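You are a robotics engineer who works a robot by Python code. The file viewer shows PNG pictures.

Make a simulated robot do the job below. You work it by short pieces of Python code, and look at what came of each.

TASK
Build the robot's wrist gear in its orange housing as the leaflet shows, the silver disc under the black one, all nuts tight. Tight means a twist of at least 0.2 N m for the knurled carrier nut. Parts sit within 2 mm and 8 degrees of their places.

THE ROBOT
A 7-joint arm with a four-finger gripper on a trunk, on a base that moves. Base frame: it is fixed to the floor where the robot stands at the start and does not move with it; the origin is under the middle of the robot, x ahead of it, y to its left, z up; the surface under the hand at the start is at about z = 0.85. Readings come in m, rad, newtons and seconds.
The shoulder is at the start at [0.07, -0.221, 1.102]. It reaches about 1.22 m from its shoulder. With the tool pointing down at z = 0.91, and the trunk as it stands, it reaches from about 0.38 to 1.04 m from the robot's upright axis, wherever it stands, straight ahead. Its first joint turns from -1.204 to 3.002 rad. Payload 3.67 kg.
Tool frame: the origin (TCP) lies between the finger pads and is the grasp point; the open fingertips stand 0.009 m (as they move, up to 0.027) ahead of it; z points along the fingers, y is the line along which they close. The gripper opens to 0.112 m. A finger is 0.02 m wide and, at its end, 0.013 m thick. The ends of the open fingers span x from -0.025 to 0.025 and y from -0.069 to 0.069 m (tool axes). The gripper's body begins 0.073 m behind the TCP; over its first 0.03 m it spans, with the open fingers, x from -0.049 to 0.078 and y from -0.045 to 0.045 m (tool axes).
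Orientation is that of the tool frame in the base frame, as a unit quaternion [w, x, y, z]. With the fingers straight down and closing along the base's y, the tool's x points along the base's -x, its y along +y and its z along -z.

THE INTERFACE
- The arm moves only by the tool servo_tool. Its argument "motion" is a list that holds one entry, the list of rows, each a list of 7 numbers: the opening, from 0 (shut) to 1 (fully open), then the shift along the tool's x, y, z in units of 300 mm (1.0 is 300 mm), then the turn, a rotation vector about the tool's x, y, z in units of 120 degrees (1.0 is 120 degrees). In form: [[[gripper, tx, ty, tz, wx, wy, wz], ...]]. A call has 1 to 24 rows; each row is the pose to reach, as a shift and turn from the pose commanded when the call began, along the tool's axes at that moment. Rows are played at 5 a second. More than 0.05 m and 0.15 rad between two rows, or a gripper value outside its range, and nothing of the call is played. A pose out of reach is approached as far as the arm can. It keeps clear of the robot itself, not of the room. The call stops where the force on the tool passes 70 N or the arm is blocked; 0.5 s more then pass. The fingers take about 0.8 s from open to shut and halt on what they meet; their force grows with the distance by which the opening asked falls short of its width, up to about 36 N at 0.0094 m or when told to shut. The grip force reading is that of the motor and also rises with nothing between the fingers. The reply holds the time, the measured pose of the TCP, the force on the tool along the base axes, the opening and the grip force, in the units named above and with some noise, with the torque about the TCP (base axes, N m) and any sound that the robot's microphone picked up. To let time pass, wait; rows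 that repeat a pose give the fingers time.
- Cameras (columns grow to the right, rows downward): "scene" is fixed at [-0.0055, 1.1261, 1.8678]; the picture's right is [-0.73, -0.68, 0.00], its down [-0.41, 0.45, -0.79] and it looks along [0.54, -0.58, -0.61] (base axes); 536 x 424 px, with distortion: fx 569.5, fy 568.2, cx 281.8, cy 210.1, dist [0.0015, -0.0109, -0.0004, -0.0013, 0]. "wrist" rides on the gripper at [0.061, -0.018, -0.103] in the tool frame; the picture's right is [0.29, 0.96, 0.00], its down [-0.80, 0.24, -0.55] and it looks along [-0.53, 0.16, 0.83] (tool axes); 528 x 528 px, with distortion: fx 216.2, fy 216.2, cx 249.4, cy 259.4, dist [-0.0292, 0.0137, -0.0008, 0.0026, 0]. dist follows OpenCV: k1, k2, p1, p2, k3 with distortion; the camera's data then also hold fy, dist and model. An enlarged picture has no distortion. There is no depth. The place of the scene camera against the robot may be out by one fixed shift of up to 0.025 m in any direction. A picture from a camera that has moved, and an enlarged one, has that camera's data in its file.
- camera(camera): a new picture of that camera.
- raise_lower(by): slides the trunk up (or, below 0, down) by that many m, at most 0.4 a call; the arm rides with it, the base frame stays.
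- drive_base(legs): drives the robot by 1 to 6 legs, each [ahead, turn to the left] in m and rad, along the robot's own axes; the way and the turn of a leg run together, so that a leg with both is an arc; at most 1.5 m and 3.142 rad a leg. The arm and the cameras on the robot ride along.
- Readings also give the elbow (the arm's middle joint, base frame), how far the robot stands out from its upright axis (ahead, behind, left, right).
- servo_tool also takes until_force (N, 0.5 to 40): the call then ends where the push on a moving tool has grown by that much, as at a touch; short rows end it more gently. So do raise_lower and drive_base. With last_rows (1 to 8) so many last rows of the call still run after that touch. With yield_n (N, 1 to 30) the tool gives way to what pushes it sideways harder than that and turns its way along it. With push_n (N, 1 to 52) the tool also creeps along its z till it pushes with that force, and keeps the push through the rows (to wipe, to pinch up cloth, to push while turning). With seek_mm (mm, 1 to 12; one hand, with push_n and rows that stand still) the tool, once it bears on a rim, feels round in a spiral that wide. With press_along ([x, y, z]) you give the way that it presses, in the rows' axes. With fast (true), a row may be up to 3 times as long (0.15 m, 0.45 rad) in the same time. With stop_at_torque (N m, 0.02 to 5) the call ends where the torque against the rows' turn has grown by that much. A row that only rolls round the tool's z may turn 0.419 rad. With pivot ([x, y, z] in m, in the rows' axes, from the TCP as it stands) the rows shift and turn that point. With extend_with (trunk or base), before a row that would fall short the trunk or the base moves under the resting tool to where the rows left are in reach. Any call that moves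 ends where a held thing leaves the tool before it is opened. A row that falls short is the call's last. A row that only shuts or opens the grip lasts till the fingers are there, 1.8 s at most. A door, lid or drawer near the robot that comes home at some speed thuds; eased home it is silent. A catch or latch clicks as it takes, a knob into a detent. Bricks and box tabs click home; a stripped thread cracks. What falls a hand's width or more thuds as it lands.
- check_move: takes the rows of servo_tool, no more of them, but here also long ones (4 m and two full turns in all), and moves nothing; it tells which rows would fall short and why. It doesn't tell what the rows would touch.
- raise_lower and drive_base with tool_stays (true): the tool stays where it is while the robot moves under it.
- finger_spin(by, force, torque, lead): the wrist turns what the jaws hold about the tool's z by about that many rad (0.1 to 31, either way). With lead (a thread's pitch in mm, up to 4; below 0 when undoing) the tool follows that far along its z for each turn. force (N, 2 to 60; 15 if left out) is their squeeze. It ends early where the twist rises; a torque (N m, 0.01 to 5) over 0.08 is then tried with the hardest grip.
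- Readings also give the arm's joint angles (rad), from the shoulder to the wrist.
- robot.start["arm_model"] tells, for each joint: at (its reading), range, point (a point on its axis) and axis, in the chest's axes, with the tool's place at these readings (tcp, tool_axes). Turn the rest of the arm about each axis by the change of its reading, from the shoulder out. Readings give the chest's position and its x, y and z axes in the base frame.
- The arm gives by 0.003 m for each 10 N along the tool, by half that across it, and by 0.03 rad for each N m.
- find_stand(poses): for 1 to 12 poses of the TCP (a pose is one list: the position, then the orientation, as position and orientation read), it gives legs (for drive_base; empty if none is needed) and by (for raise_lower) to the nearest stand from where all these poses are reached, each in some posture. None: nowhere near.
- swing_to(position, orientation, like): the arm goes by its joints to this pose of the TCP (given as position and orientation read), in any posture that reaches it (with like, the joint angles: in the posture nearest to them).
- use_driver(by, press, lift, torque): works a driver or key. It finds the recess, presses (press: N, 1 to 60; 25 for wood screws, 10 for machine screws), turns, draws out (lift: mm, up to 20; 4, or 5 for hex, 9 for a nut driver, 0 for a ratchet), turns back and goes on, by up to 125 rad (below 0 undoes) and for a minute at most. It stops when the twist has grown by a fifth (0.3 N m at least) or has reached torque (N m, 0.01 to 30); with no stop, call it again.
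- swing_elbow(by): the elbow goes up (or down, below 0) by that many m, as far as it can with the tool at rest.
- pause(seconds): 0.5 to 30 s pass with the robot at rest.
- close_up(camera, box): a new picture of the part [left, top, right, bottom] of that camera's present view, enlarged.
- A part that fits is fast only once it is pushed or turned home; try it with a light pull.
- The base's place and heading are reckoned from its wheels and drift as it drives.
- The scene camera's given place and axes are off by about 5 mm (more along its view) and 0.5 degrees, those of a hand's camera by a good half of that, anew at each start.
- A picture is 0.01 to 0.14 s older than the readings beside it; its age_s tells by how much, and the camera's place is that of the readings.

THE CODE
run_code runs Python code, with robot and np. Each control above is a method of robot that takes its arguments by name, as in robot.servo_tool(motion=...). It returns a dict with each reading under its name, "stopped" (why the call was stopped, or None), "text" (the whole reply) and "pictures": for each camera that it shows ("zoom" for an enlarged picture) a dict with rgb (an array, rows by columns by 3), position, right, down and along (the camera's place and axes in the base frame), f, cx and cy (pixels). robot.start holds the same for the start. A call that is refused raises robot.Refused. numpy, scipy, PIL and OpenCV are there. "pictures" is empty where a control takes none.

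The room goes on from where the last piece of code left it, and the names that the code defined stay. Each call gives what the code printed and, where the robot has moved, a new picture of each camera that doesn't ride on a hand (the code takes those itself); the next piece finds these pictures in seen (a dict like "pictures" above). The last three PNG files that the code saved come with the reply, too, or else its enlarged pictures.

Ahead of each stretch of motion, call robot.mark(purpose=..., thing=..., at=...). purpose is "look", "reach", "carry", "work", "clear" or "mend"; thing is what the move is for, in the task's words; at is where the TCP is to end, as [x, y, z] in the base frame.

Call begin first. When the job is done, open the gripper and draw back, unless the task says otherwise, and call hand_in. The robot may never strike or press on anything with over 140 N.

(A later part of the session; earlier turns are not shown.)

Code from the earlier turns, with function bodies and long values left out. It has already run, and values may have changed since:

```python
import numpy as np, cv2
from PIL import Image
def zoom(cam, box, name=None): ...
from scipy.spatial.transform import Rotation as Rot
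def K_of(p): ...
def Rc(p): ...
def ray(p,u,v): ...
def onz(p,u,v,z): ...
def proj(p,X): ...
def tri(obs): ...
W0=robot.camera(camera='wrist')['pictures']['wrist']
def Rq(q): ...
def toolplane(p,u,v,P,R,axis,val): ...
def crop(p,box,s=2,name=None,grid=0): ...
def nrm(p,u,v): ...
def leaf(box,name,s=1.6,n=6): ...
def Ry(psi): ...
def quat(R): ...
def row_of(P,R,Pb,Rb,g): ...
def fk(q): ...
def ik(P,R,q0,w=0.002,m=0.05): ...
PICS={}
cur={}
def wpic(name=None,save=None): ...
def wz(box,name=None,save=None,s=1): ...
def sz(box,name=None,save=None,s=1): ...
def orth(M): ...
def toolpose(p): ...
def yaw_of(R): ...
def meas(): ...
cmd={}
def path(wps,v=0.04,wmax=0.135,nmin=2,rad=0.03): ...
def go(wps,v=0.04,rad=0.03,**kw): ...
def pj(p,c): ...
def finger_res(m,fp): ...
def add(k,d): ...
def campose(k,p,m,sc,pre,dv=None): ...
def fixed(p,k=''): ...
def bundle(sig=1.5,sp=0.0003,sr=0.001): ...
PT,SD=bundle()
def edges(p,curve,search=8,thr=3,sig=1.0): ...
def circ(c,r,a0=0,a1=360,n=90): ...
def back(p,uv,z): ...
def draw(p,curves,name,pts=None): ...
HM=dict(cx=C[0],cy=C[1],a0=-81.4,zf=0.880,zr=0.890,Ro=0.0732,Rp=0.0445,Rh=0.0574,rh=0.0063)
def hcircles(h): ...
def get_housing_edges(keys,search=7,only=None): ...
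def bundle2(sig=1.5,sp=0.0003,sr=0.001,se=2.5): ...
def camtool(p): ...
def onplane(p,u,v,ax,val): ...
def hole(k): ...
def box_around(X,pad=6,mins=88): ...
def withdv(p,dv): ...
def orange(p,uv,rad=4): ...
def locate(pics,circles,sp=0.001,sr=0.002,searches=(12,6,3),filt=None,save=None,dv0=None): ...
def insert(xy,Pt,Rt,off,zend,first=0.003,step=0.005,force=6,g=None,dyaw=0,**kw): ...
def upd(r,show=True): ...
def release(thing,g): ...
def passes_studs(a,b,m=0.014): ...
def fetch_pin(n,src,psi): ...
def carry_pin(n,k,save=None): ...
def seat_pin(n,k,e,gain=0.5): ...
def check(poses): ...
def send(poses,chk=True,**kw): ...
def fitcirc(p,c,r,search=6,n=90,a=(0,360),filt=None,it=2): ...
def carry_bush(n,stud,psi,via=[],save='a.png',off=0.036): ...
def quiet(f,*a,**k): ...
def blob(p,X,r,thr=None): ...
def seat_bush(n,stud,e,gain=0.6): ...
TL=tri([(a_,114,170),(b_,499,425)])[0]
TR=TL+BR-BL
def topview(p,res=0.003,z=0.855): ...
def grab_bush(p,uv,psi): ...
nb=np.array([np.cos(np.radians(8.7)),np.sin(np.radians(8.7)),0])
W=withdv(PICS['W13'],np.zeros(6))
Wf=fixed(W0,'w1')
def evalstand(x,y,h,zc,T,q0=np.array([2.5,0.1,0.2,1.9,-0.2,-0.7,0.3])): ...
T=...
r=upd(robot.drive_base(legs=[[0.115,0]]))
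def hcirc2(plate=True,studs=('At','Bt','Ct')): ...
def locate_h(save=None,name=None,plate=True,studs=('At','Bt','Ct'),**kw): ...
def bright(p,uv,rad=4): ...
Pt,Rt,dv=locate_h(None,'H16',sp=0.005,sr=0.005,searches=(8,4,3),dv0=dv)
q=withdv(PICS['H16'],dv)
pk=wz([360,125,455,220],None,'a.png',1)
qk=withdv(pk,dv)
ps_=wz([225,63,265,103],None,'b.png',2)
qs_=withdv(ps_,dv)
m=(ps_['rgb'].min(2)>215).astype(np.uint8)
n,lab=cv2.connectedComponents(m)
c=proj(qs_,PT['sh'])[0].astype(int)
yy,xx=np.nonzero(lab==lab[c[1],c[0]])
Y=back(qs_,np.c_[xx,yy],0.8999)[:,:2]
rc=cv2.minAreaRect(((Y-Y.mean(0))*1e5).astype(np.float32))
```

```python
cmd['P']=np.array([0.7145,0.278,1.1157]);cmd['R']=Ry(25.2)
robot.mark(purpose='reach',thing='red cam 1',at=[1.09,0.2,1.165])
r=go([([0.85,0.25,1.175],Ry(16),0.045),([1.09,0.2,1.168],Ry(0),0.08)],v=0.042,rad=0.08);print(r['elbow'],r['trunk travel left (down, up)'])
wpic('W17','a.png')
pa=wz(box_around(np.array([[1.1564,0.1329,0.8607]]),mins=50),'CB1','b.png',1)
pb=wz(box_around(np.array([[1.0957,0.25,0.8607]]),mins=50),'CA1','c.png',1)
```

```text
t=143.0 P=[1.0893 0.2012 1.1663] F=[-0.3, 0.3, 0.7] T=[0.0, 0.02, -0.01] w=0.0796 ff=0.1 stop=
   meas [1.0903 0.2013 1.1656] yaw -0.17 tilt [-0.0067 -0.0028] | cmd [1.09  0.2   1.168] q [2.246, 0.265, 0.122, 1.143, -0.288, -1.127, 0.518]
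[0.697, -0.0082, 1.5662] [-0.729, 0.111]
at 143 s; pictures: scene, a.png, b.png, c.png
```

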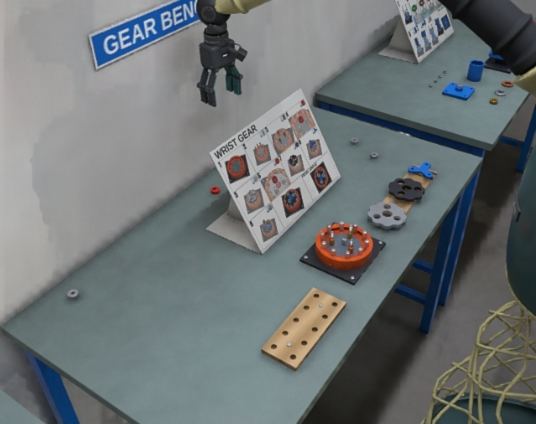

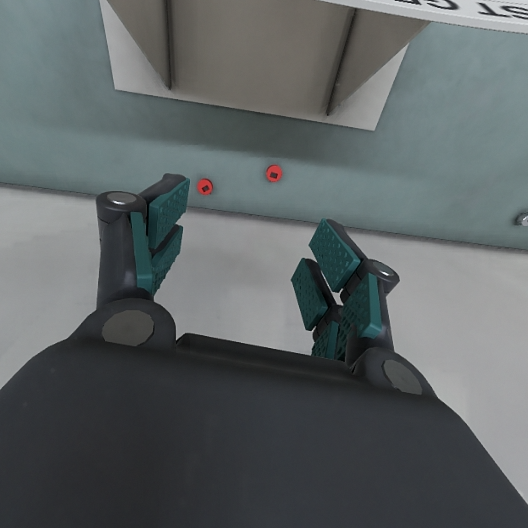

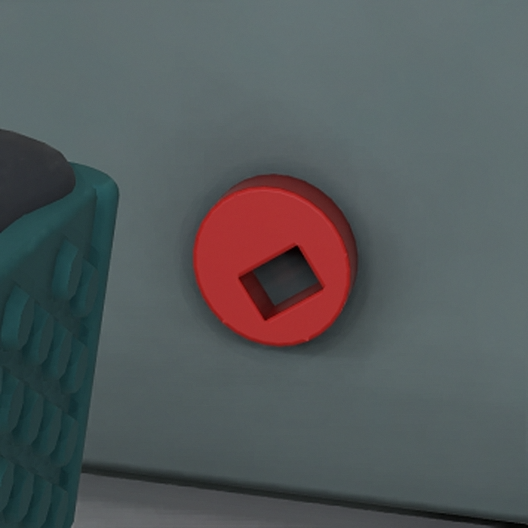

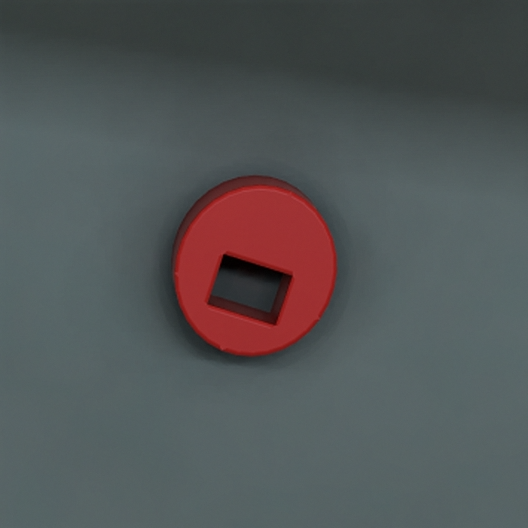

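```python
def camfit(p,corners,cuv,z=0.8607):
    Y=np.array([onz(p,*a,z)[:2] for a in corners]);sc_=Y.mean(0)
    c,rr,m,n=fitcirc(p,onz(p,*cuv,z),0.0138,search=5)
    e=np.roll(Y,-1,0)-Y;L=np.linalg.norm(e,axis=1);ang=np.angle((L**2*np.exp(4j*np.arctan2(e[:,1],e[:,0]))).sum())/4
    b=c[:2]-sc_;a0=np.arctan2(b[1],b[0]);a=ang+np.round((a0-ang)/(np.pi/2))*np.pi/2
    print('centre',c,'r',round(rr,4),'slot',sc_,'sides',np.round(L*1e3,1),'ecc',round(np.linalg.norm(b)*1e3,2),'bulge',round(np.degrees(a0),1),round(np.degrees(a),1))
    return c,np.degrees(a)
qa=withdv(pa,np.zeros(6));qb=withdv(pb,np.zeros(6))
cB,aB=camfit(qa,[(238,276),(299,244),(324,287),(265,321)],(272,266))
cA,aA=camfit(qb,[(223,253),(293,275),(276,326),(206,303)],(256,271))
print('table edge',onz(qa,100,463,0.8515)@nb,onz(qa,500,512,0.8515)@nb,'cams',cA@nb,cB@nb)
for nm,a in (('A',aA),('B',aB)):
    for role,tg in ((1,-81.3),(2,98.7)):
        rot=(tg-a+180)%360-180
        w=lambda x:round((x+180)%360-180)
        print(nm,role,'rot',round(rot,1),'+x pair',[(s_,w(pp),w(pp-rot)) for s_,pp in (('A',38.7),('C',158.7),('B',-81.3))],'-x pair',[(s_,w(pp+180),w(pp+180-rot)) for s_,pp in (('A',38.7),('C',158.7),('B',-81.3))])
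sz([185,5,265,115],'G10','a.png',2)
```

```text
centre [1.1554 0.1337 0.8607] r 0.0139 slot [1.1575 0.1359] sides [12.8  8.3 12.8  8.9] ecc 2.99 bulge -132.4 -136.9
centre [1.0966 0.2499 0.8607] r 0.0139 slot [1.0996 0.2499] sides [12.7  8.7 12.9  8.5] ecc 2.98 bulge -179.3 -180.2
table edge 1.2061690647414627 1.2056664231558303 cams 1.1218166828818128 1.1623813837545303
A 1 rot 98.9 +x pair [('A', 39, -60), ('C', 159, 60), ('B', -81, 180)] -x pair [('A', -141, 120), ('C', -21, -120), ('B', 99, 0)]
A 2 rot -81.1 +x pair [('A', 39, 120), ('C', 159, -120), ('B', -81, 0)] -x pair [('A', -141, -60), ('C', -21, 60), ('B', 99, 180)]
B 1 rot 55.6 +x pair [('A', 39, -17), ('C', 159, 103), ('B', -81, -137)] -x pair [('A', -141, 163), ('C', -21, -77), ('B', 99, 43)]
B 2 rot -124.4 +x pair [('A', 39, 163), ('C', 159, -77), ('B', -81, 43)] -x pair [('A', -141, -17), ('C', -21, 103), ('B', 99, -137)]
at 143 s; pictures: a.png
```

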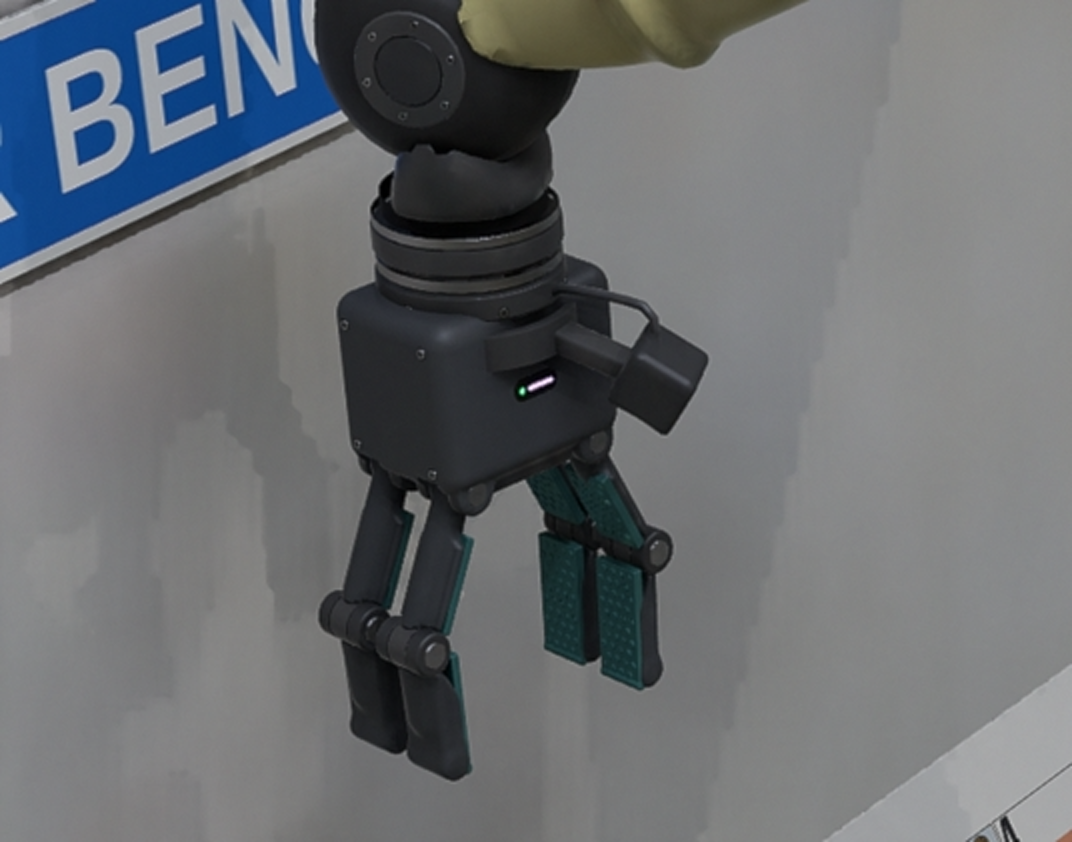

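```python
Cc=np.array([HM['cx'],HM['cy']]);uvec=lambda a:np.array([np.cos(np.radians(a)),np.sin(np.radians(a))])
def clearance(tcp,psi,w,obst,th=0.0135):
    R=Ry(psi)[:2,:2];m=1
    for c,r in obst:
        x,y=abs(R.T@(c-tcp));dx=max(0.005-x,x-0.025,0);dy=max(w/2-y,y-w/2-th,0);m=min(m,np.hypot(dx,dy)-r)
    return m
obst=[(PT[s_][:2],0.007) for s_ in('At','Bt','Ct')]+[(hole(k),0.006) for k in range(10)]
def wallclear(c,psi,off):
    R=Ry(psi)[:2,:2];tcp=c[:2]-R@[off,0];pts=np.array([[0.032,0.045],[0.032,-0.045],[-0.032,0.045],[-0.032,-0.045],[-0.049,0.025],[-0.049,-0.025],[0.08,0],[0.08,-0.035]])
    return 1.206-tcp@nb[:2]-max((pts@R.T@nb[:2]).max(),0.045)
for nm,c,a in (('A',cA,aA),('B',cB,aB)):
  for role,tg in ((1,-81.3),(2,98.7)):
    cc=Cc+0.003*uvec(tg);rot=tg-a;print(nm,role)
    for pp in range(-180,180,4):
        best=max(((min(clearance(cc-Ry(pp)[:2,:2]@[off,0],pp,0.031,obst),wallclear(c,pp-rot,off)/2),off) for off in np.r_[np.arange(-0.021,-0.0085,0.0005),np.arange(0.009,0.0215,0.0005)]))
        if best[0]>0.0012 and(nm=='B' or best[0]>0.003):print(f'   place {pp} grasp {(pp-rot+180)%360-180:.0f} off {best[1]*1e3:.1f} clear {1e3*clearance(cc-Ry(pp)[:2,:2]@[best[1],0],pp,0.031,obst):.1f} wall {1e3*wallclear(c,pp-rot,best[1]):.1f}')
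```

```text
A 1
A 2
B 1
B 2
   place -144 grasp -20 off -17.5 clear 1.8 wall 4.0
   place -140 grasp -16 off -18.0 clear 2.9 wall 5.1
   place -136 grasp -12 off -19.5 clear 2.6 wall 7.3
at 143 s; pictures: none, as the robot has not moved
```

```python
cc=Cc+0.003*uvec(-81.3)
for pp in range(30,50,2):
    print(pp,[round(1e3*clearance(cc-Ry(pp)[:2,:2]@[off,0],pp,0.031,obst),1) for off in np.arange(0.016,0.0221,0.001)],round(1e3*wallclear(cA,pp-98.9,0.019),1))
def arm_clear(q,base):
    x,y,h,zc=base;Rb=Rot.from_euler('z',h).as_matrix();pts=fk(np.array(q))[2]@Rb.T+[x,y,zc]
    m=1
    for a,b,ra in ((pts[5],pts[4],0.04),(pts[4],pts[3],0.055)):
        for t in np.linspace(0,1,60):
            X=a+t*(b-a);u=np.clip((X-TL)@(TR-TL)/np.dot(TR-TL,TR-TL),0,1);m=min(m,np.linalg.norm(X-(TL+u*(TR-TL)))-ra)
    return m
base=(0.1006,0.0576,0.52,1.2808);Rb=Rot.from_euler('z',base[2]).as_matrix();q=np.array(cur['r']['joint angles'])
psg=39-98.9;tcp=cA[:2]-Ry(psg)[:2,:2]@[0.019,0]
for z,ps_ in [(1.1,-15),(1.0,-40),(0.93,psg),(0.878,psg)]:
    q,e=ik(Rb.T@(np.r_[tcp,z]-[base[0],base[1],base[3]]),Rb.T@Ry(ps_),q,m=0.01);print(z,e,q,arm_clear(q,base))
ps=path([([tcp[0],tcp[1],1.1],Ry(-18),0.07),([tcp[0],tcp[1],0.96],Ry(psg),0.05)],v=0.035);print(check(ps),len(ps))
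```

```text
30 [np.float64(-5.4), np.float64(-4.4), np.float64(-3.4), np.float64(-2.4), np.float64(-1.4), np.float64(-1.0), np.float64(-1.0)] 29.3
32 [np.float64(-4.5), np.float64(-3.5), np.float64(-2.5), np.float64(-1.5), np.float64(-0.5), np.float64(0.1), np.float64(-0.7)] 27.9
34 [np.float64(-3.6), np.float64(-2.6), np.float64(-1.6), np.float64(-0.6), np.float64(0.4), np.float64(0.4), np.float64(-0.6)] 26.6
36 [np.float64(-2.7), np.float64(-1.7), np.float64(-0.7), np.float64(0.3), np.float64(1.3), np.float64(1.2), np.float64(0.2)] 25.4
38 [np.float64(-1.8), np.float64(-0.8), np.float64(0.2), np.float64(1.2), np.float64(2.2), np.float64(2.2), np.float64(1.2)] 24.2
40 [np.float64(-2.0), np.float64(-1.0), np.float64(-0.0), np.float64(0.9), np.float64(1.9), np.float64(2.9), np.float64(2.1)] 23.1
42 [np.float64(-2.8), np.float64(-1.9), np.float64(-0.9), np.float64(0.0), np.float64(1.0), np.float64(1.9), np.float64(2.9)] 22.1
44 [np.float64(-3.4), np.float64(-2.6), np.float64(-1.8), np.float64(-0.9), np.float64(0.1), np.float64(1.0), np.float64(2.0)] 21.2
46 [np.float64(-3.7), np.float64(-3.2), np.float64(-2.5), np.float64(-1.6), np.float64(-0.8), np.float64(0.1), np.float64(1.0)] 20.3
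48 [np.float64(-3.7), np.float64(-3.5), np.float64(-3.0), np.float64(-2.3), np.float64(-1.5), np.float64(-0.7), np.float64(0.2)] 19.6
1.1 4.070420356399793e-06 [ 2.1272  0.211   0.0909  1.0605 -0.2143 -1.0738  0.7533] 0.20710748783593305
1.0 6.452494586093988e-06 [ 2.015   0.1661  0.0105  1.0557 -0.0982 -0.9568  1.129 ] 0.1270988122371589
0.93 5.003600530774816e-06 [ 1.9203  0.1324 -0.0473  1.0218 -0.0005 -0.8955  1.4252] 0.07562203102934337
0.878 1.384090817155721e-06 [ 1.8431  0.1342 -0.0397  0.9791  0.0034 -0.8617  1.4233] 0.03946953158580433
True 10
at 143 s; pictures: scene
```

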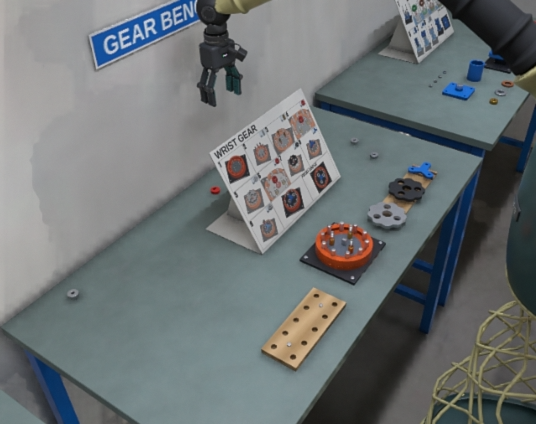

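```python
psg=38.7-98.9;tcp=cA[:2]-Ry(psg)[:2,:2]@[0.020,0]
robot.mark(purpose='reach',thing='red cam 1',at=[float(tcp[0]),float(tcp[1]),0.878])
r=go([([tcp[0],tcp[1],1.08],Ry(-24),0.07),([tcp[0],tcp[1],0.945],Ry(psg),0.048),([tcp[0],tcp[1],0.912],Ry(psg),0.046)],v=0.033,rad=0.03)
print(r['elbow'],r['chest position'],'arm-leaflet',arm_clear(r['joint angles'],base[:3]+(r['chest position'][2],)))
pa=wz([190,130,310,250],'CA2','a.png',2)
sz([180,80,290,210],None,'b.png',2)
```

```text
t=145.9 P=[1.1063 0.2335 0.9111] F=[-0.2, 0.6, 0.0] T=[0.03, -0.02, -0.01] w=0.0465 ff=0.0 stop=
   meas [1.1075 0.2335 0.9104] yaw -60.18 tilt [-0.0027 -0.0006] | cmd [1.1066 0.2325 0.912 ] q [1.892, 0.126, -0.051, 1.004, 0.01, -0.887, 1.426]
[0.7369, 0.0905, 1.4086] [0.1006, 0.0576, 1.2807] arm-leaflet 0.06283836861343661
at 146 s; pictures: scene, a.png, b.png
```

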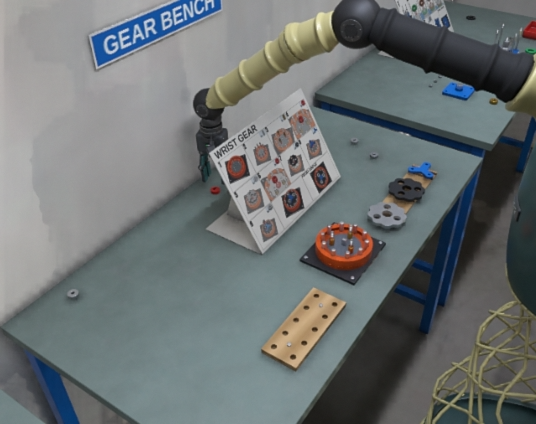

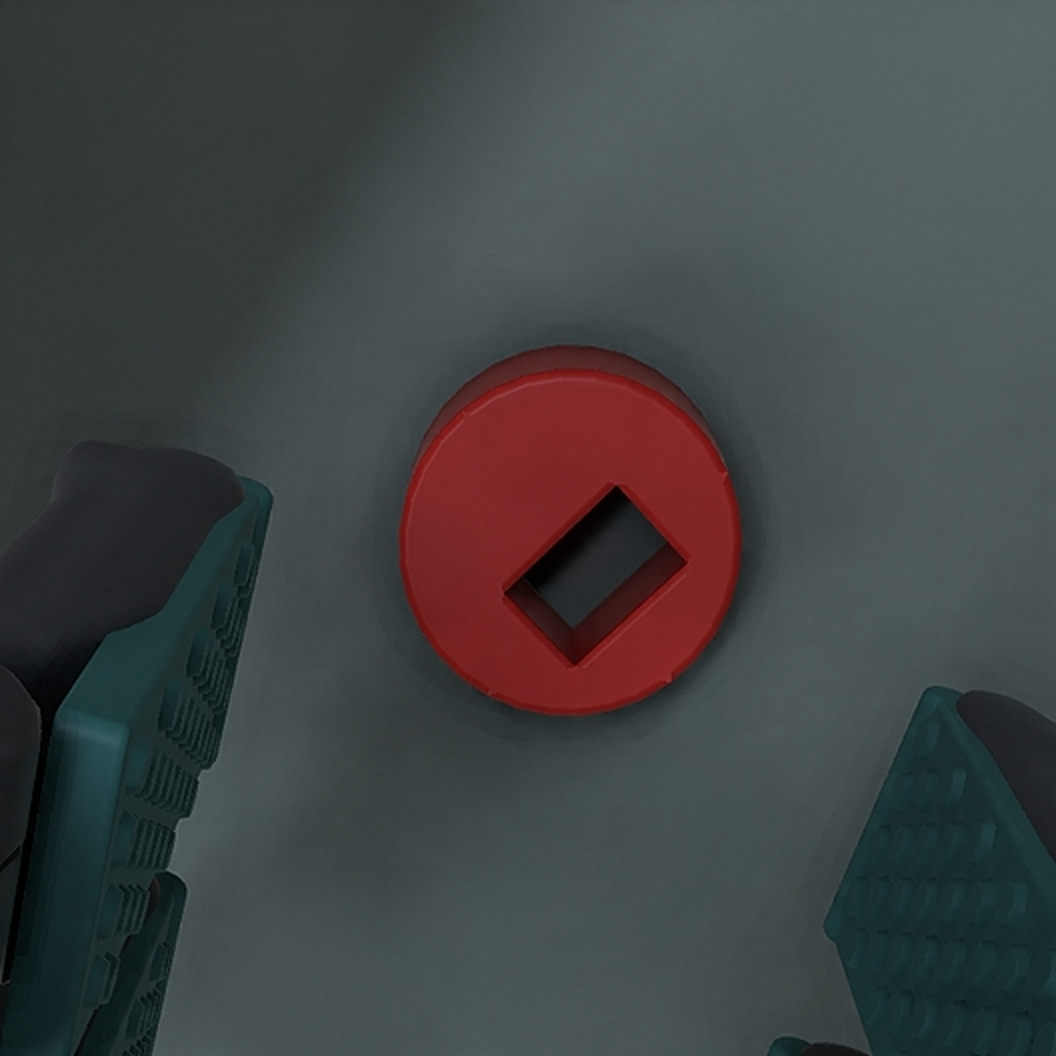

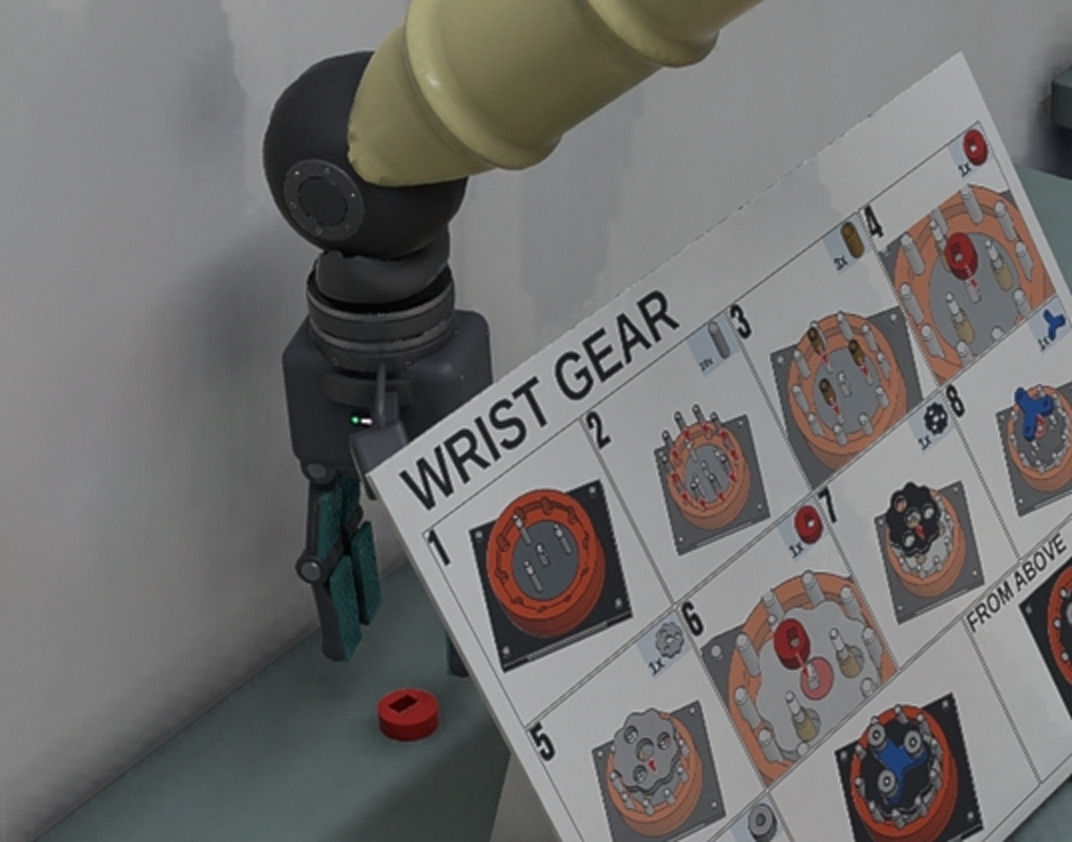

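```python
def zest(): return (cur['P'][2]+cur['mP'][2])/2+0.0006
def cam_in_tool(p,corners,cuv,depth):
    q=camtool(p);c,a=camfit(q,corners,cuv,depth);return c,a
zt=zest();c,a=cam_in_tool(pa,[(615,482),(690,562),(574,667),(502,592)],(570,543),zt-0.8607)
def grab_at(c,off,zt,zg,w0,ws,dyaw=0,force=6):
    R=Rot.from_euler('z',dyaw,degrees=True).as_matrix()@cmd['R']
    tilt=np.r_[cur['mR'][:2,2],0]*(c[2]-0.02)
    d=cmd['R']@np.array([c[0],c[1],0])+tilt-R@np.array([off[0],off[1],0]);print('   shift mm',d*1e3)
    t=np.r_[cmd['P'][:2]+d[:2],cmd['P'][2]-(zt-zg)];H=zt-zg
    r=send([(t+[0,0,dz],R,w0) for dz in [H*0.7,H*0.35,0.004,0.001,0]],until_force=force)
    return t,R
t,R=grab_at(c,(0.020,0),zt,0.8790,0.042,None)
pa=wz([200,135,320,255],'CA3','a.png',2)
```

```text
centre [ 0.0196 -0.0007  0.0507] r 0.0137 slot [0.0178 0.002 ] sides [ 8.9 12.8  8.7 12.7] ecc 3.28 bulge -56.7 -60.4
   shift mm [-0.5491 -0.7158  0.    ]
t=147.7 P=[1.1041 0.2334 0.8774] F=[0.1, 0.0, -0.4] T=[-0.01, 0.01, 0.0] w=0.0424 ff=0.0 stop=
   meas [1.1046 0.2317 0.8774] yaw -60.29 tilt [-0.0032 -0.0008] | cmd [1.106  0.2318 0.8796] q [1.845, 0.126, -0.049, 0.983, 0.017, -0.864, 1.422]
at 148 s; pictures: scene, a.png
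```

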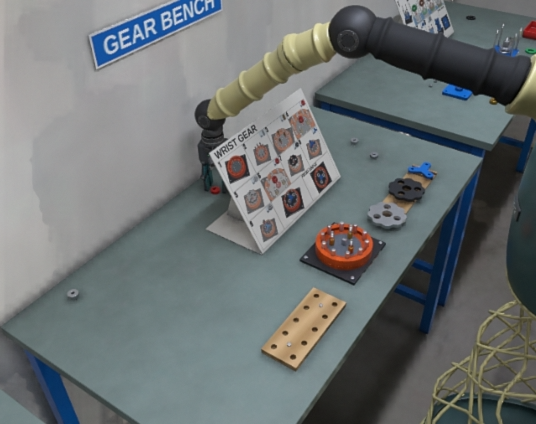

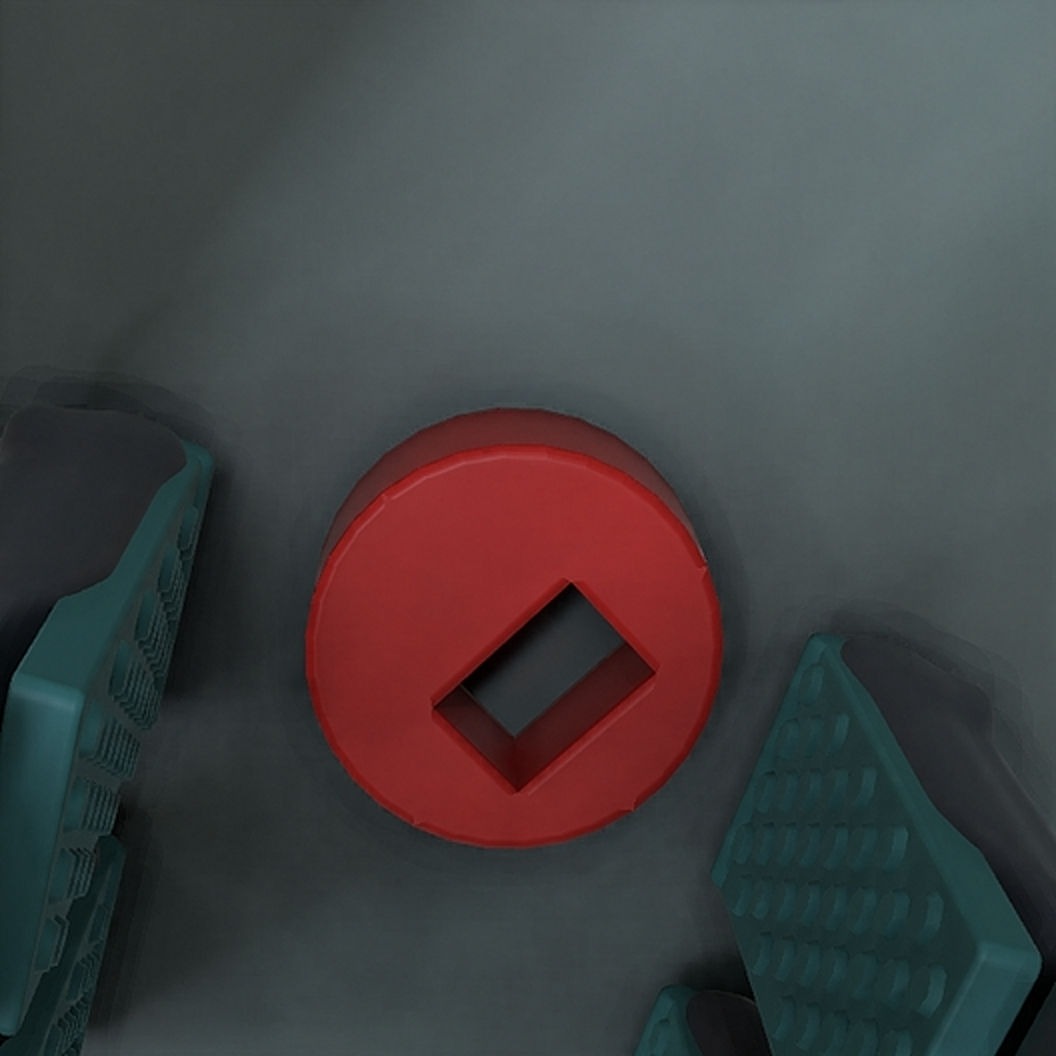

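```python
zt=zest();print(zt);c,a=cam_in_tool(pa,[(571,578),(659,672),(518,795),(430,706)],(514,648),zt-0.8607)
r=send([(t,R,g_) for g_ in [0.034,0.029,0.025,0.021]])
pa=wz([200,135,320,255],'CA4','a.png',2)
```

```text
0.8779924960978345
centre [0.0198 0.0009 0.0173] r 0.0137 slot [0.0178 0.0036] sides [ 8.8 12.8  8.9 12.7] ecc 3.32 bulge -54.6 -60.3
t=148.9 P=[1.1046 0.2338 0.8778] F=[-0.7, 0.5, -0.4] T=[0.01, -0.01, -0.03] w=0.0281 ff=22.4 stop=
    ['mean force: [-0.12, 0.27, -0.13]']
   meas [1.1057 0.2329 0.879 ] yaw -60.30 tilt [-0.0033  0.0003] | cmd [1.106  0.2318 0.8796] q [1.843, 0.127, -0.047, 0.977, 0.017, -0.867, 1.422]
at 149 s; pictures: scene, a.png
```

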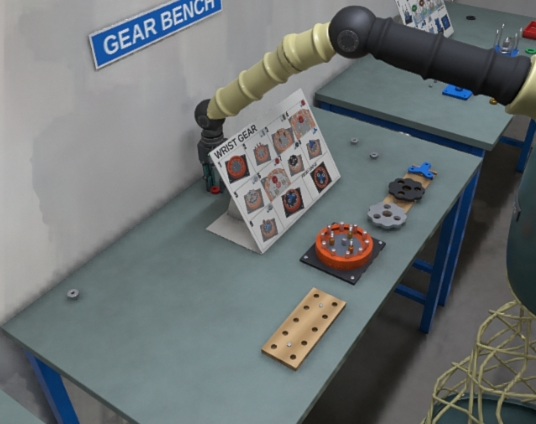

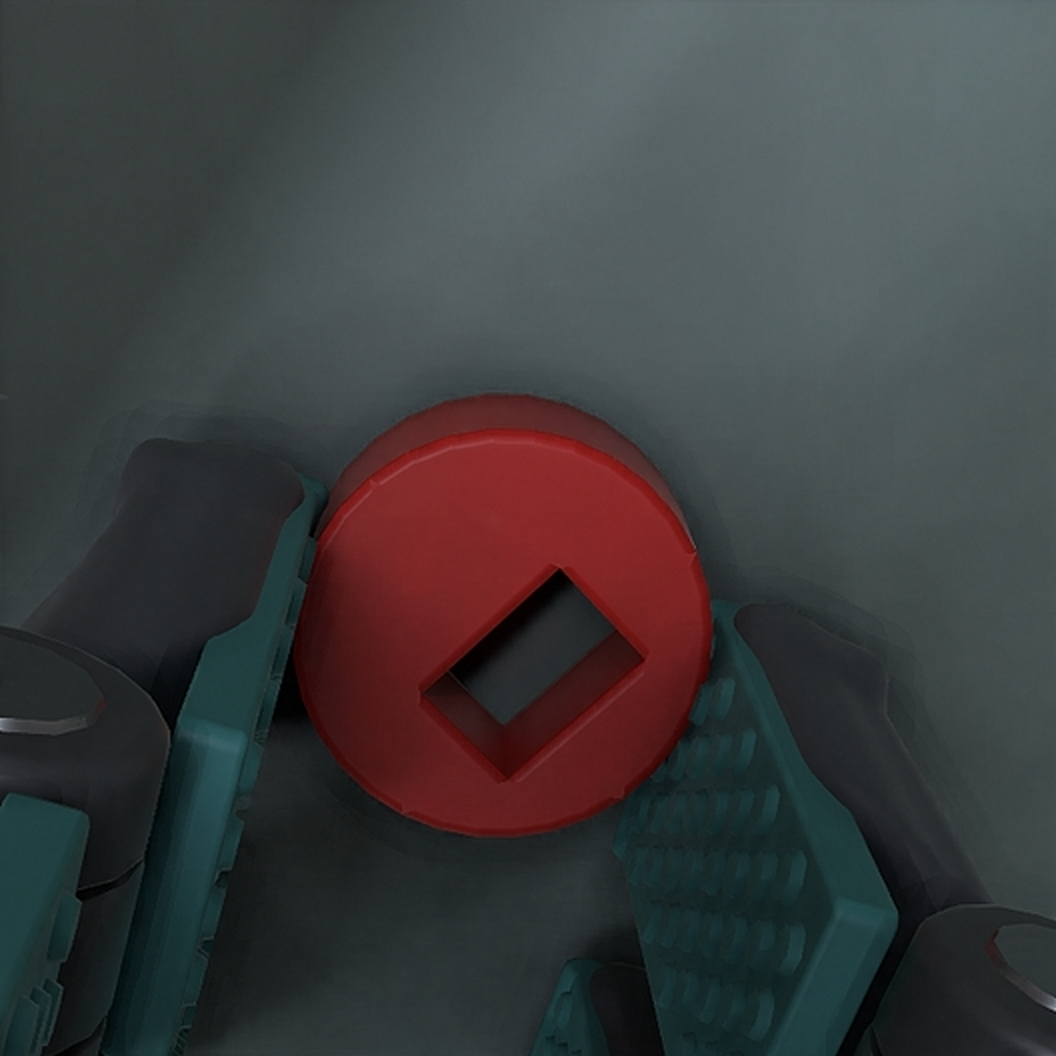

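```python
c,a=cam_in_tool(pa,[(560,565),(648,659),(508,783),(418,694)],(503,634),0.0183)
slot=np.array([onz(camtool(pa),*x,0.0183) for x in [(560,565),(648,659),(508,783),(418,694)]]).mean(0)
# bulge angle a in the tool frame -> world angle = psi+180-a
psp=(-81.3-180+a+180)%360-180;print('place yaw',psp,slot)
R=Ry(psp);tcp=Cc-R[:2,:2]@slot[:2];print(tcp,clearance(tcp,psp,0.031,obst));g=cmd['g'];p0=cmd['P'].copy()
robot.mark(purpose='carry',thing='red cam 1',at=[float(tcp[0]),float(tcp[1]),0.956])
r=go([([p0[0],p0[1],1.19],Ry(-25),g),([0.85,0.23,1.18],Ry(10),g),([tcp[0],tcp[1],1.01],R,g),([tcp[0],tcp[1],0.956],R,g)],v=0.043,rad=0.06)
Pt,Rt,dv=locate_h('a.png','H17',searches=(18,8,3))
pa=wz([200,135,320,255],'CA5','b.png',2)
print('slot error mm',((Pt+Rt@slot)[:2]-Cc)*1e3,'true-cmd',(Pt-cmd['P'])*1e3)
```

```text
centre [0.02   0.0001 0.0183] r 0.0138 slot [0.0181 0.0028] sides [ 8.8 12.9  9.  12.9] ecc 3.3 bulge -55.1 -60.4
place yaw 38.30228289982483 [0.0181 0.0028 0.0183]
[0.6605 0.2185] 0.0019409933921173189
t=153.8 P=[0.6589 0.2195 0.9557] F=[0.3, -0.3, -0.1] T=[-0.02, 0.02, 0.01] w=0.0281 ff=23.0 stop=
   meas [0.6604 0.2199 0.9549] yaw 38.35 tilt [-0.0015 -0.0035] | cmd [0.6605 0.2185 0.956 ] q [2.393, -0.009, 0.192, 2.21, -0.583, -0.23, 0.565]
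   locate: inliers 278 / 289 dv [ 0.22 -0.49  0.81  0.18 -0.76 -0.24] P [0.6606 0.2194 0.9557] yaw 38.33 tilt [-0.0007 -0.0033]
slot error mm [0.0514 0.8858] true-cmd [ 0.0595  0.9553 -0.3223]
at 154 s; pictures: scene, a.png, b.png
```

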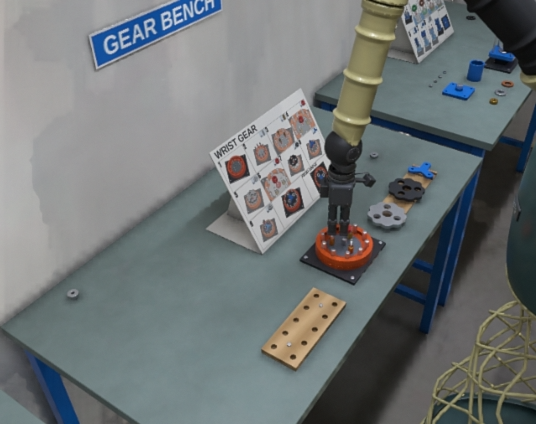

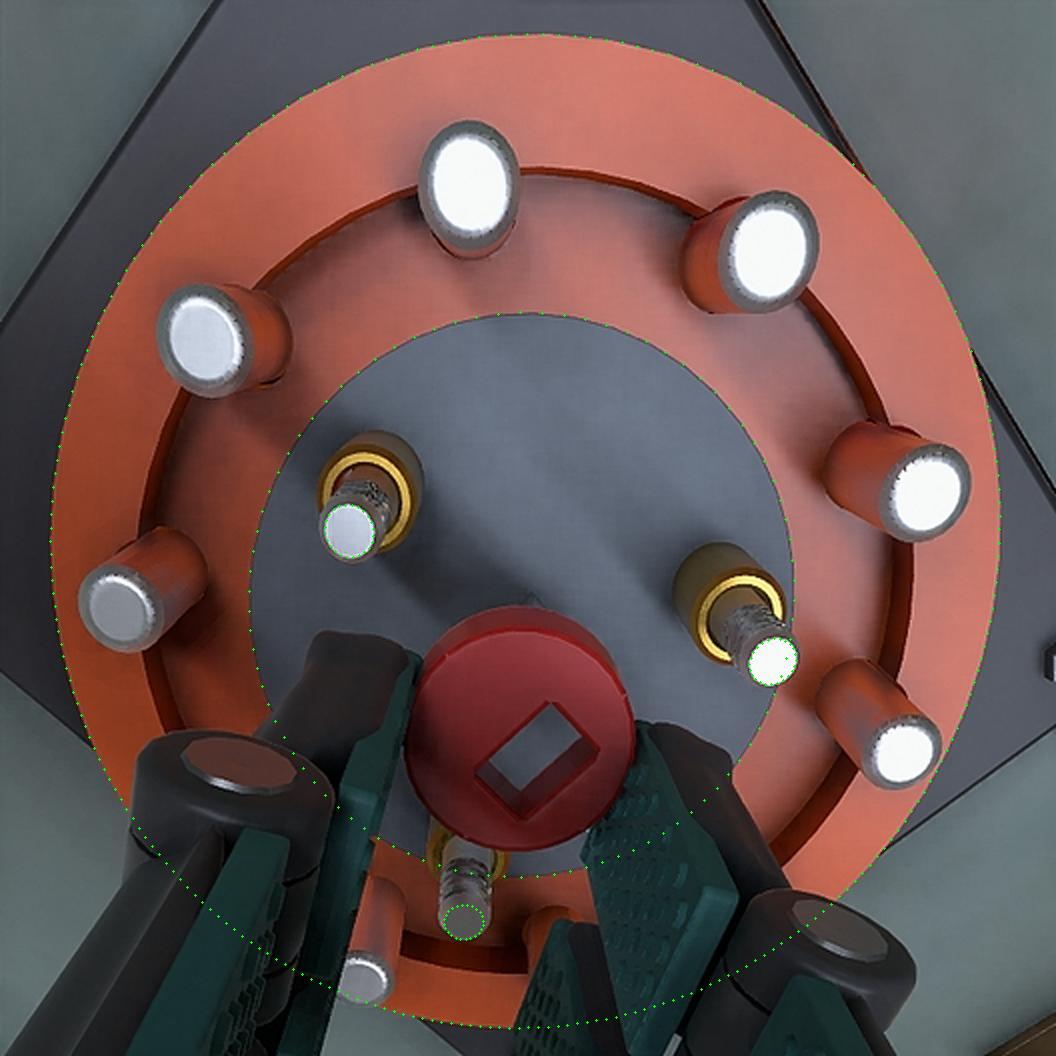

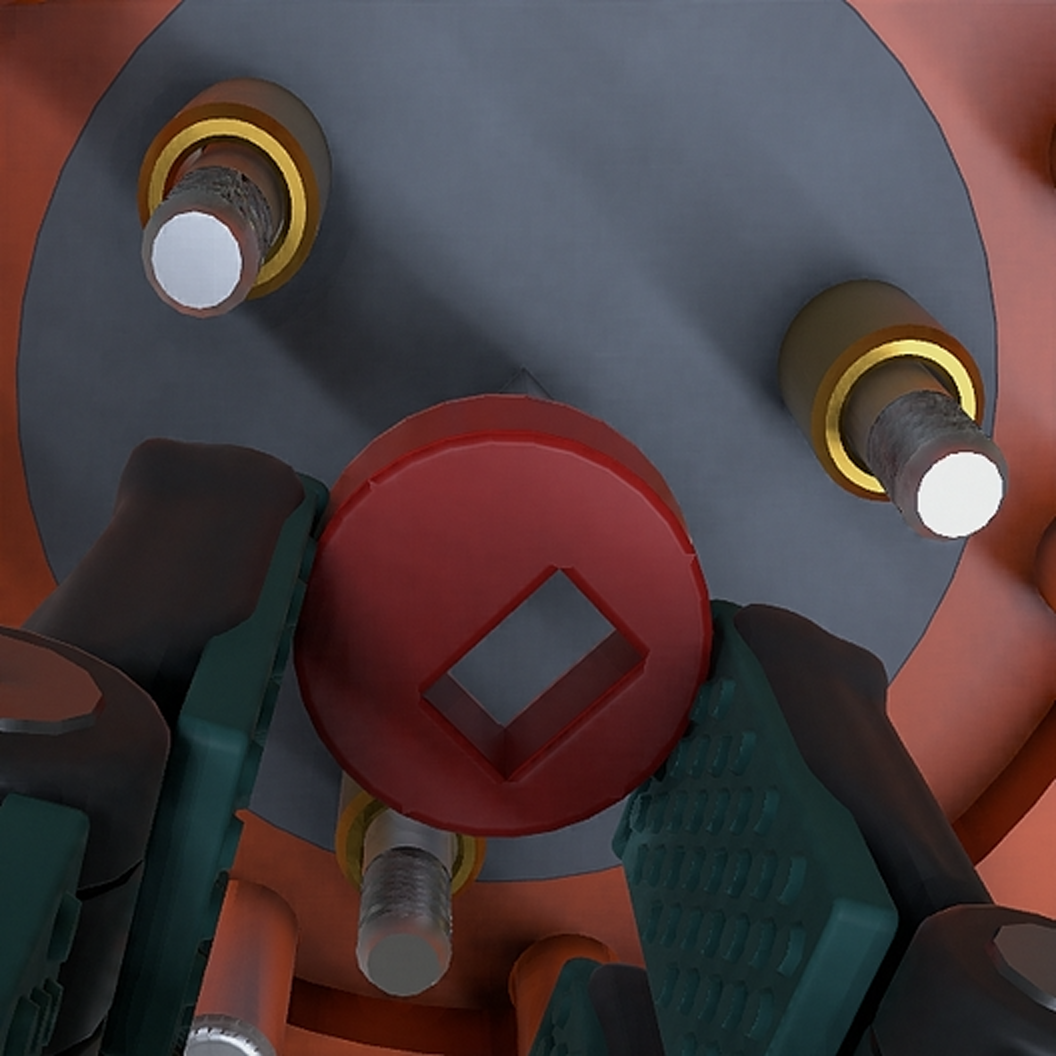

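```python
err=(Pt+Rt@slot)[:2]-Cc;t=np.r_[cmd['P'][:2]-0.7*err,0]
robot.mark(purpose='work',thing='red cam 1',at=[float(t[0]),float(t[1]),0.908])
r=send([(t+[0,0,z],cmd['R'],cmd['g']) for z in [0.951,0.946,0.941,0.936,0.931,0.928,0.9255,0.922,0.917,0.912,0.909,0.9065]],until_force=8)
Pt,Rt,dv=locate_h(None,'H18')
pa=wz([200,135,320,255],'CA6','b.png',2)
print('slot error mm',((Pt+Rt@slot)[:2]-Cc)*1e3,'true-cmd',(Pt-cmd['P'])*1e3)
```

```text
t=156.2 P=[0.6592 0.2179 0.9267] F=[0.3, 1.2, 1.6] T=[0.01, 0.05, 0.0] w=0.0281 ff=22.7 stop=stopped in row 9: the force on the tool changed by as much as was asked; the commanded pos
   meas [0.6602 0.2174 0.9259] yaw 38.23 tilt [-0.0014 -0.0033] | cmd [0.6605 0.2178 0.9263] q [2.337, -0.038, 0.168, 2.197, -0.581, -0.175, 0.569]
   locate: inliers 260 / 271 dv [-0.09  0.69  0.51  0.37 -0.18  0.15] P [0.6601 0.2181 0.9264] yaw 38.24 tilt [-0.0012 -0.0029]
slot error mm [-0.4718 -0.4458] true-cmd [-0.4037  0.2102  0.0976]
at 156 s; pictures: scene, b.png
```

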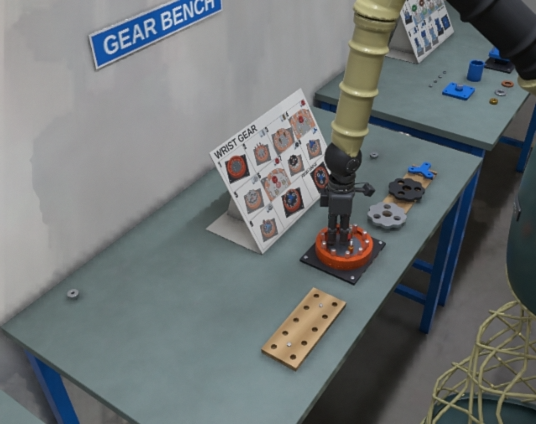

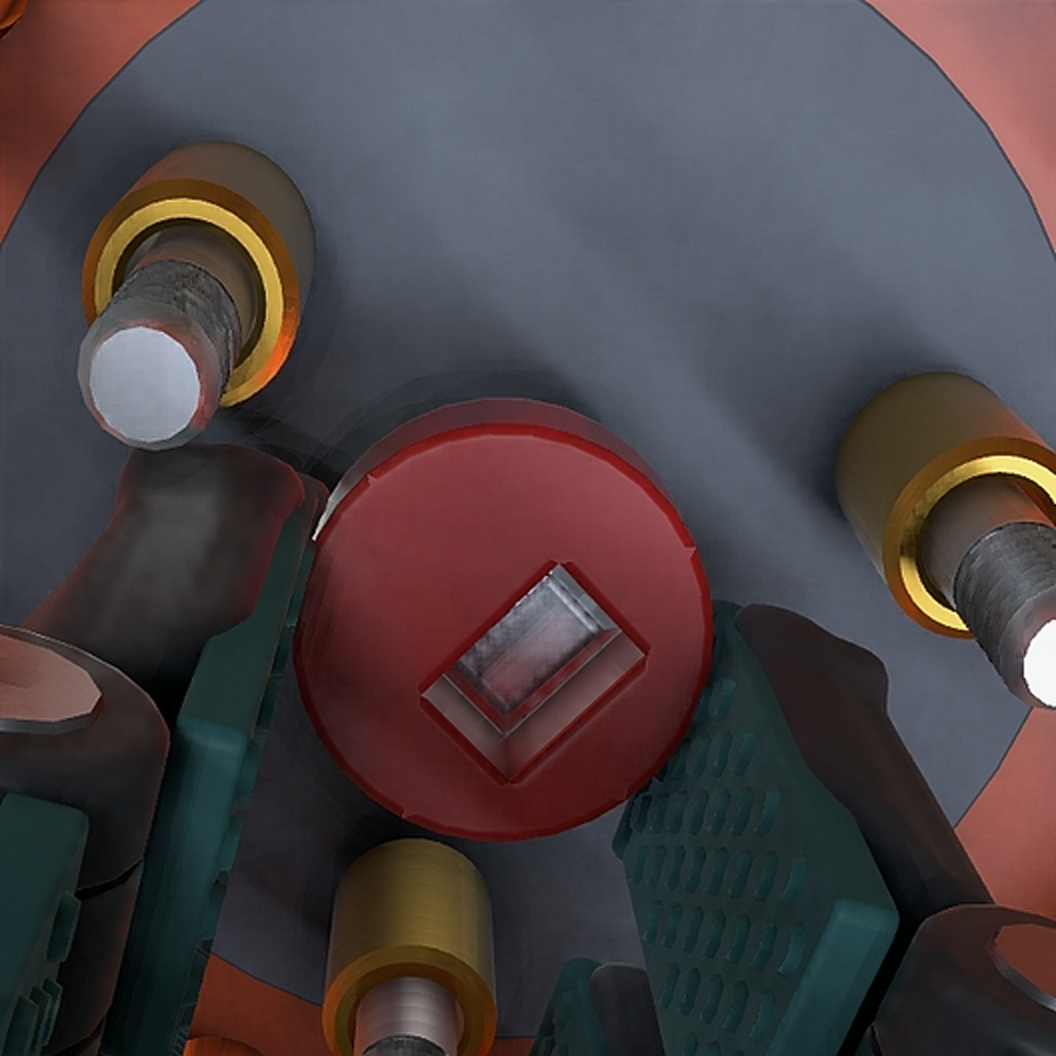

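```python
t=np.r_[cmd['P'][:2]+[0.0004,0.0004],0]
r=send([(t+[0,0,z],cmd['R'],cmd['g']) for z in [0.926,0.9245,0.9225,0.92,0.916,0.912,0.909,0.907]],until_force=10)
Pt,Rt,dv=locate_h(None,'H18')
pa=wz([200,135,320,255],'CA6','b.png',2)
print('slot error mm',((Pt+Rt@slot)[:2]-Cc)*1e3,'true-cmd',(Pt-cmd['P'])*1e3)
```

```text
t=158.1 P=[0.6599 0.2188 0.9085] F=[-0.3, 0.7, 1.7] T=[-0.11, 0.03, -0.01] w=0.0281 ff=22.2 stop=
   meas [0.6611 0.2185 0.9079] yaw 38.31 tilt [-0.002  -0.0042] | cmd [0.6609 0.2182 0.907 ] q [2.3, -0.058, 0.155, 2.182, -0.578, -0.147, 0.571]
   locate: inliers 257 / 274 dv [-0.41  0.23 -0.04 -0.14 -0.28 -0.54] P [0.6606 0.2187 0.9079] yaw 38.28 tilt [-0.0017 -0.0043]
slot error mm [0.0831 0.2031] true-cmd [-0.2456  0.4954  0.869 ]
at 158 s; pictures: scene, b.png
```

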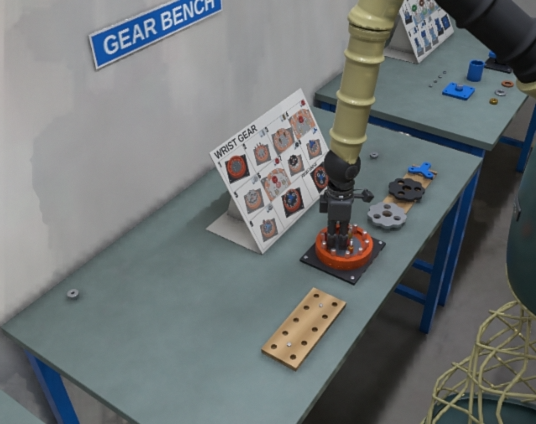

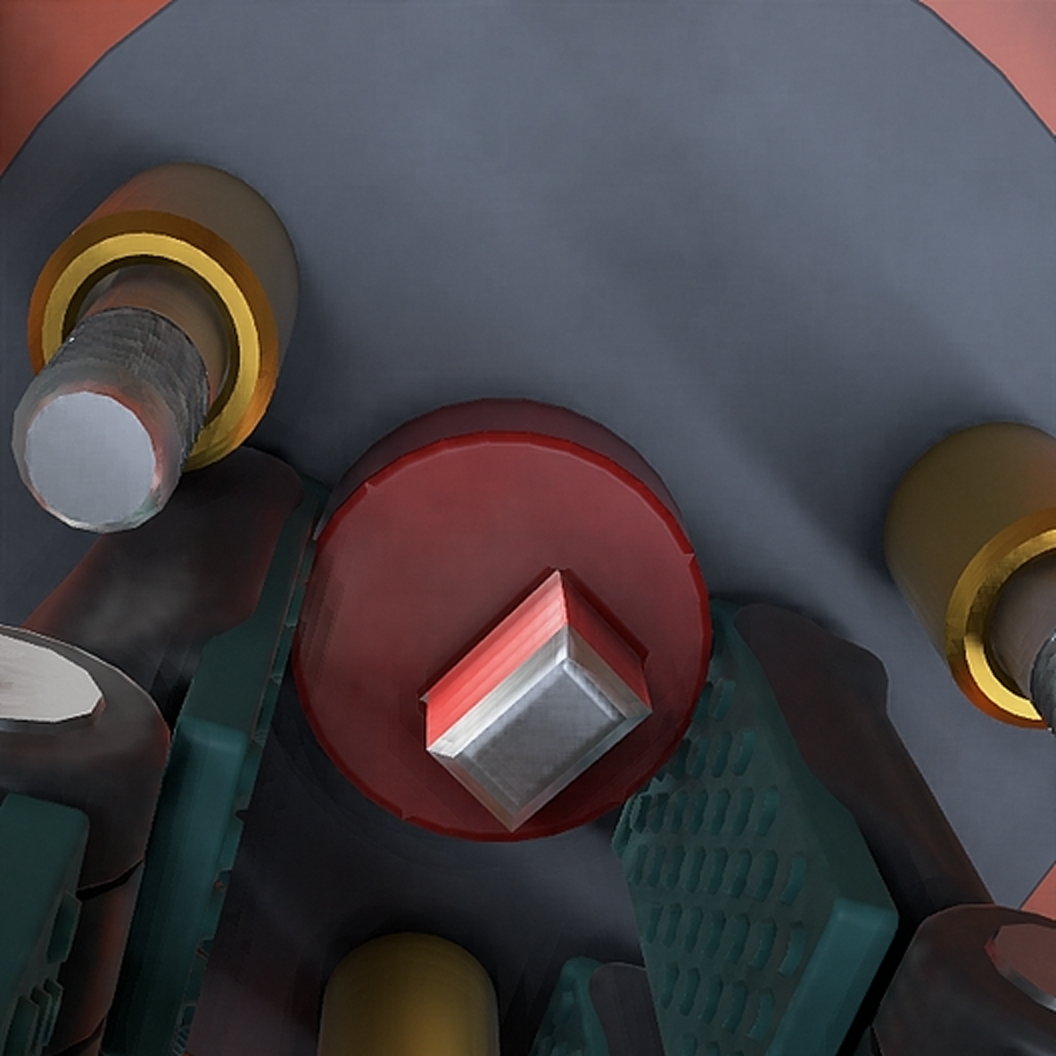

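```python
release('red cam 1',0.0315)
d1=fixed(PICS['D1'],'D1');d2=fixed(PICS['D2'],'D2')
sd=fixed(sz([360,192,414,238],'SD','a.png',2),'SD')
sk=fixed(sz([382,155,442,208],'SK','b.png',2),'SK')
Image.fromarray(PICS['D2']['rgb']).save('c.png')
```

```text
t=158.7 P=[0.6604 0.2183 0.908 ] F=[-0.7, 0.6, 0.3] T=[0.03, 0.03, 0.0] w=0.0317 ff=0.0 stop=
    ['mean force: [-0.09, 0.31, 0.72]']
   meas [0.6593 0.2172 0.9069] yaw 38.20 tilt [-0.0035 -0.0033] | cmd [0.6609 0.2182 0.907 ] q [2.3, -0.058, 0.155, 2.183, -0.578, -0.147, 0.571]
at 159 s; pictures: scene, a.png, b.png, c.png
```

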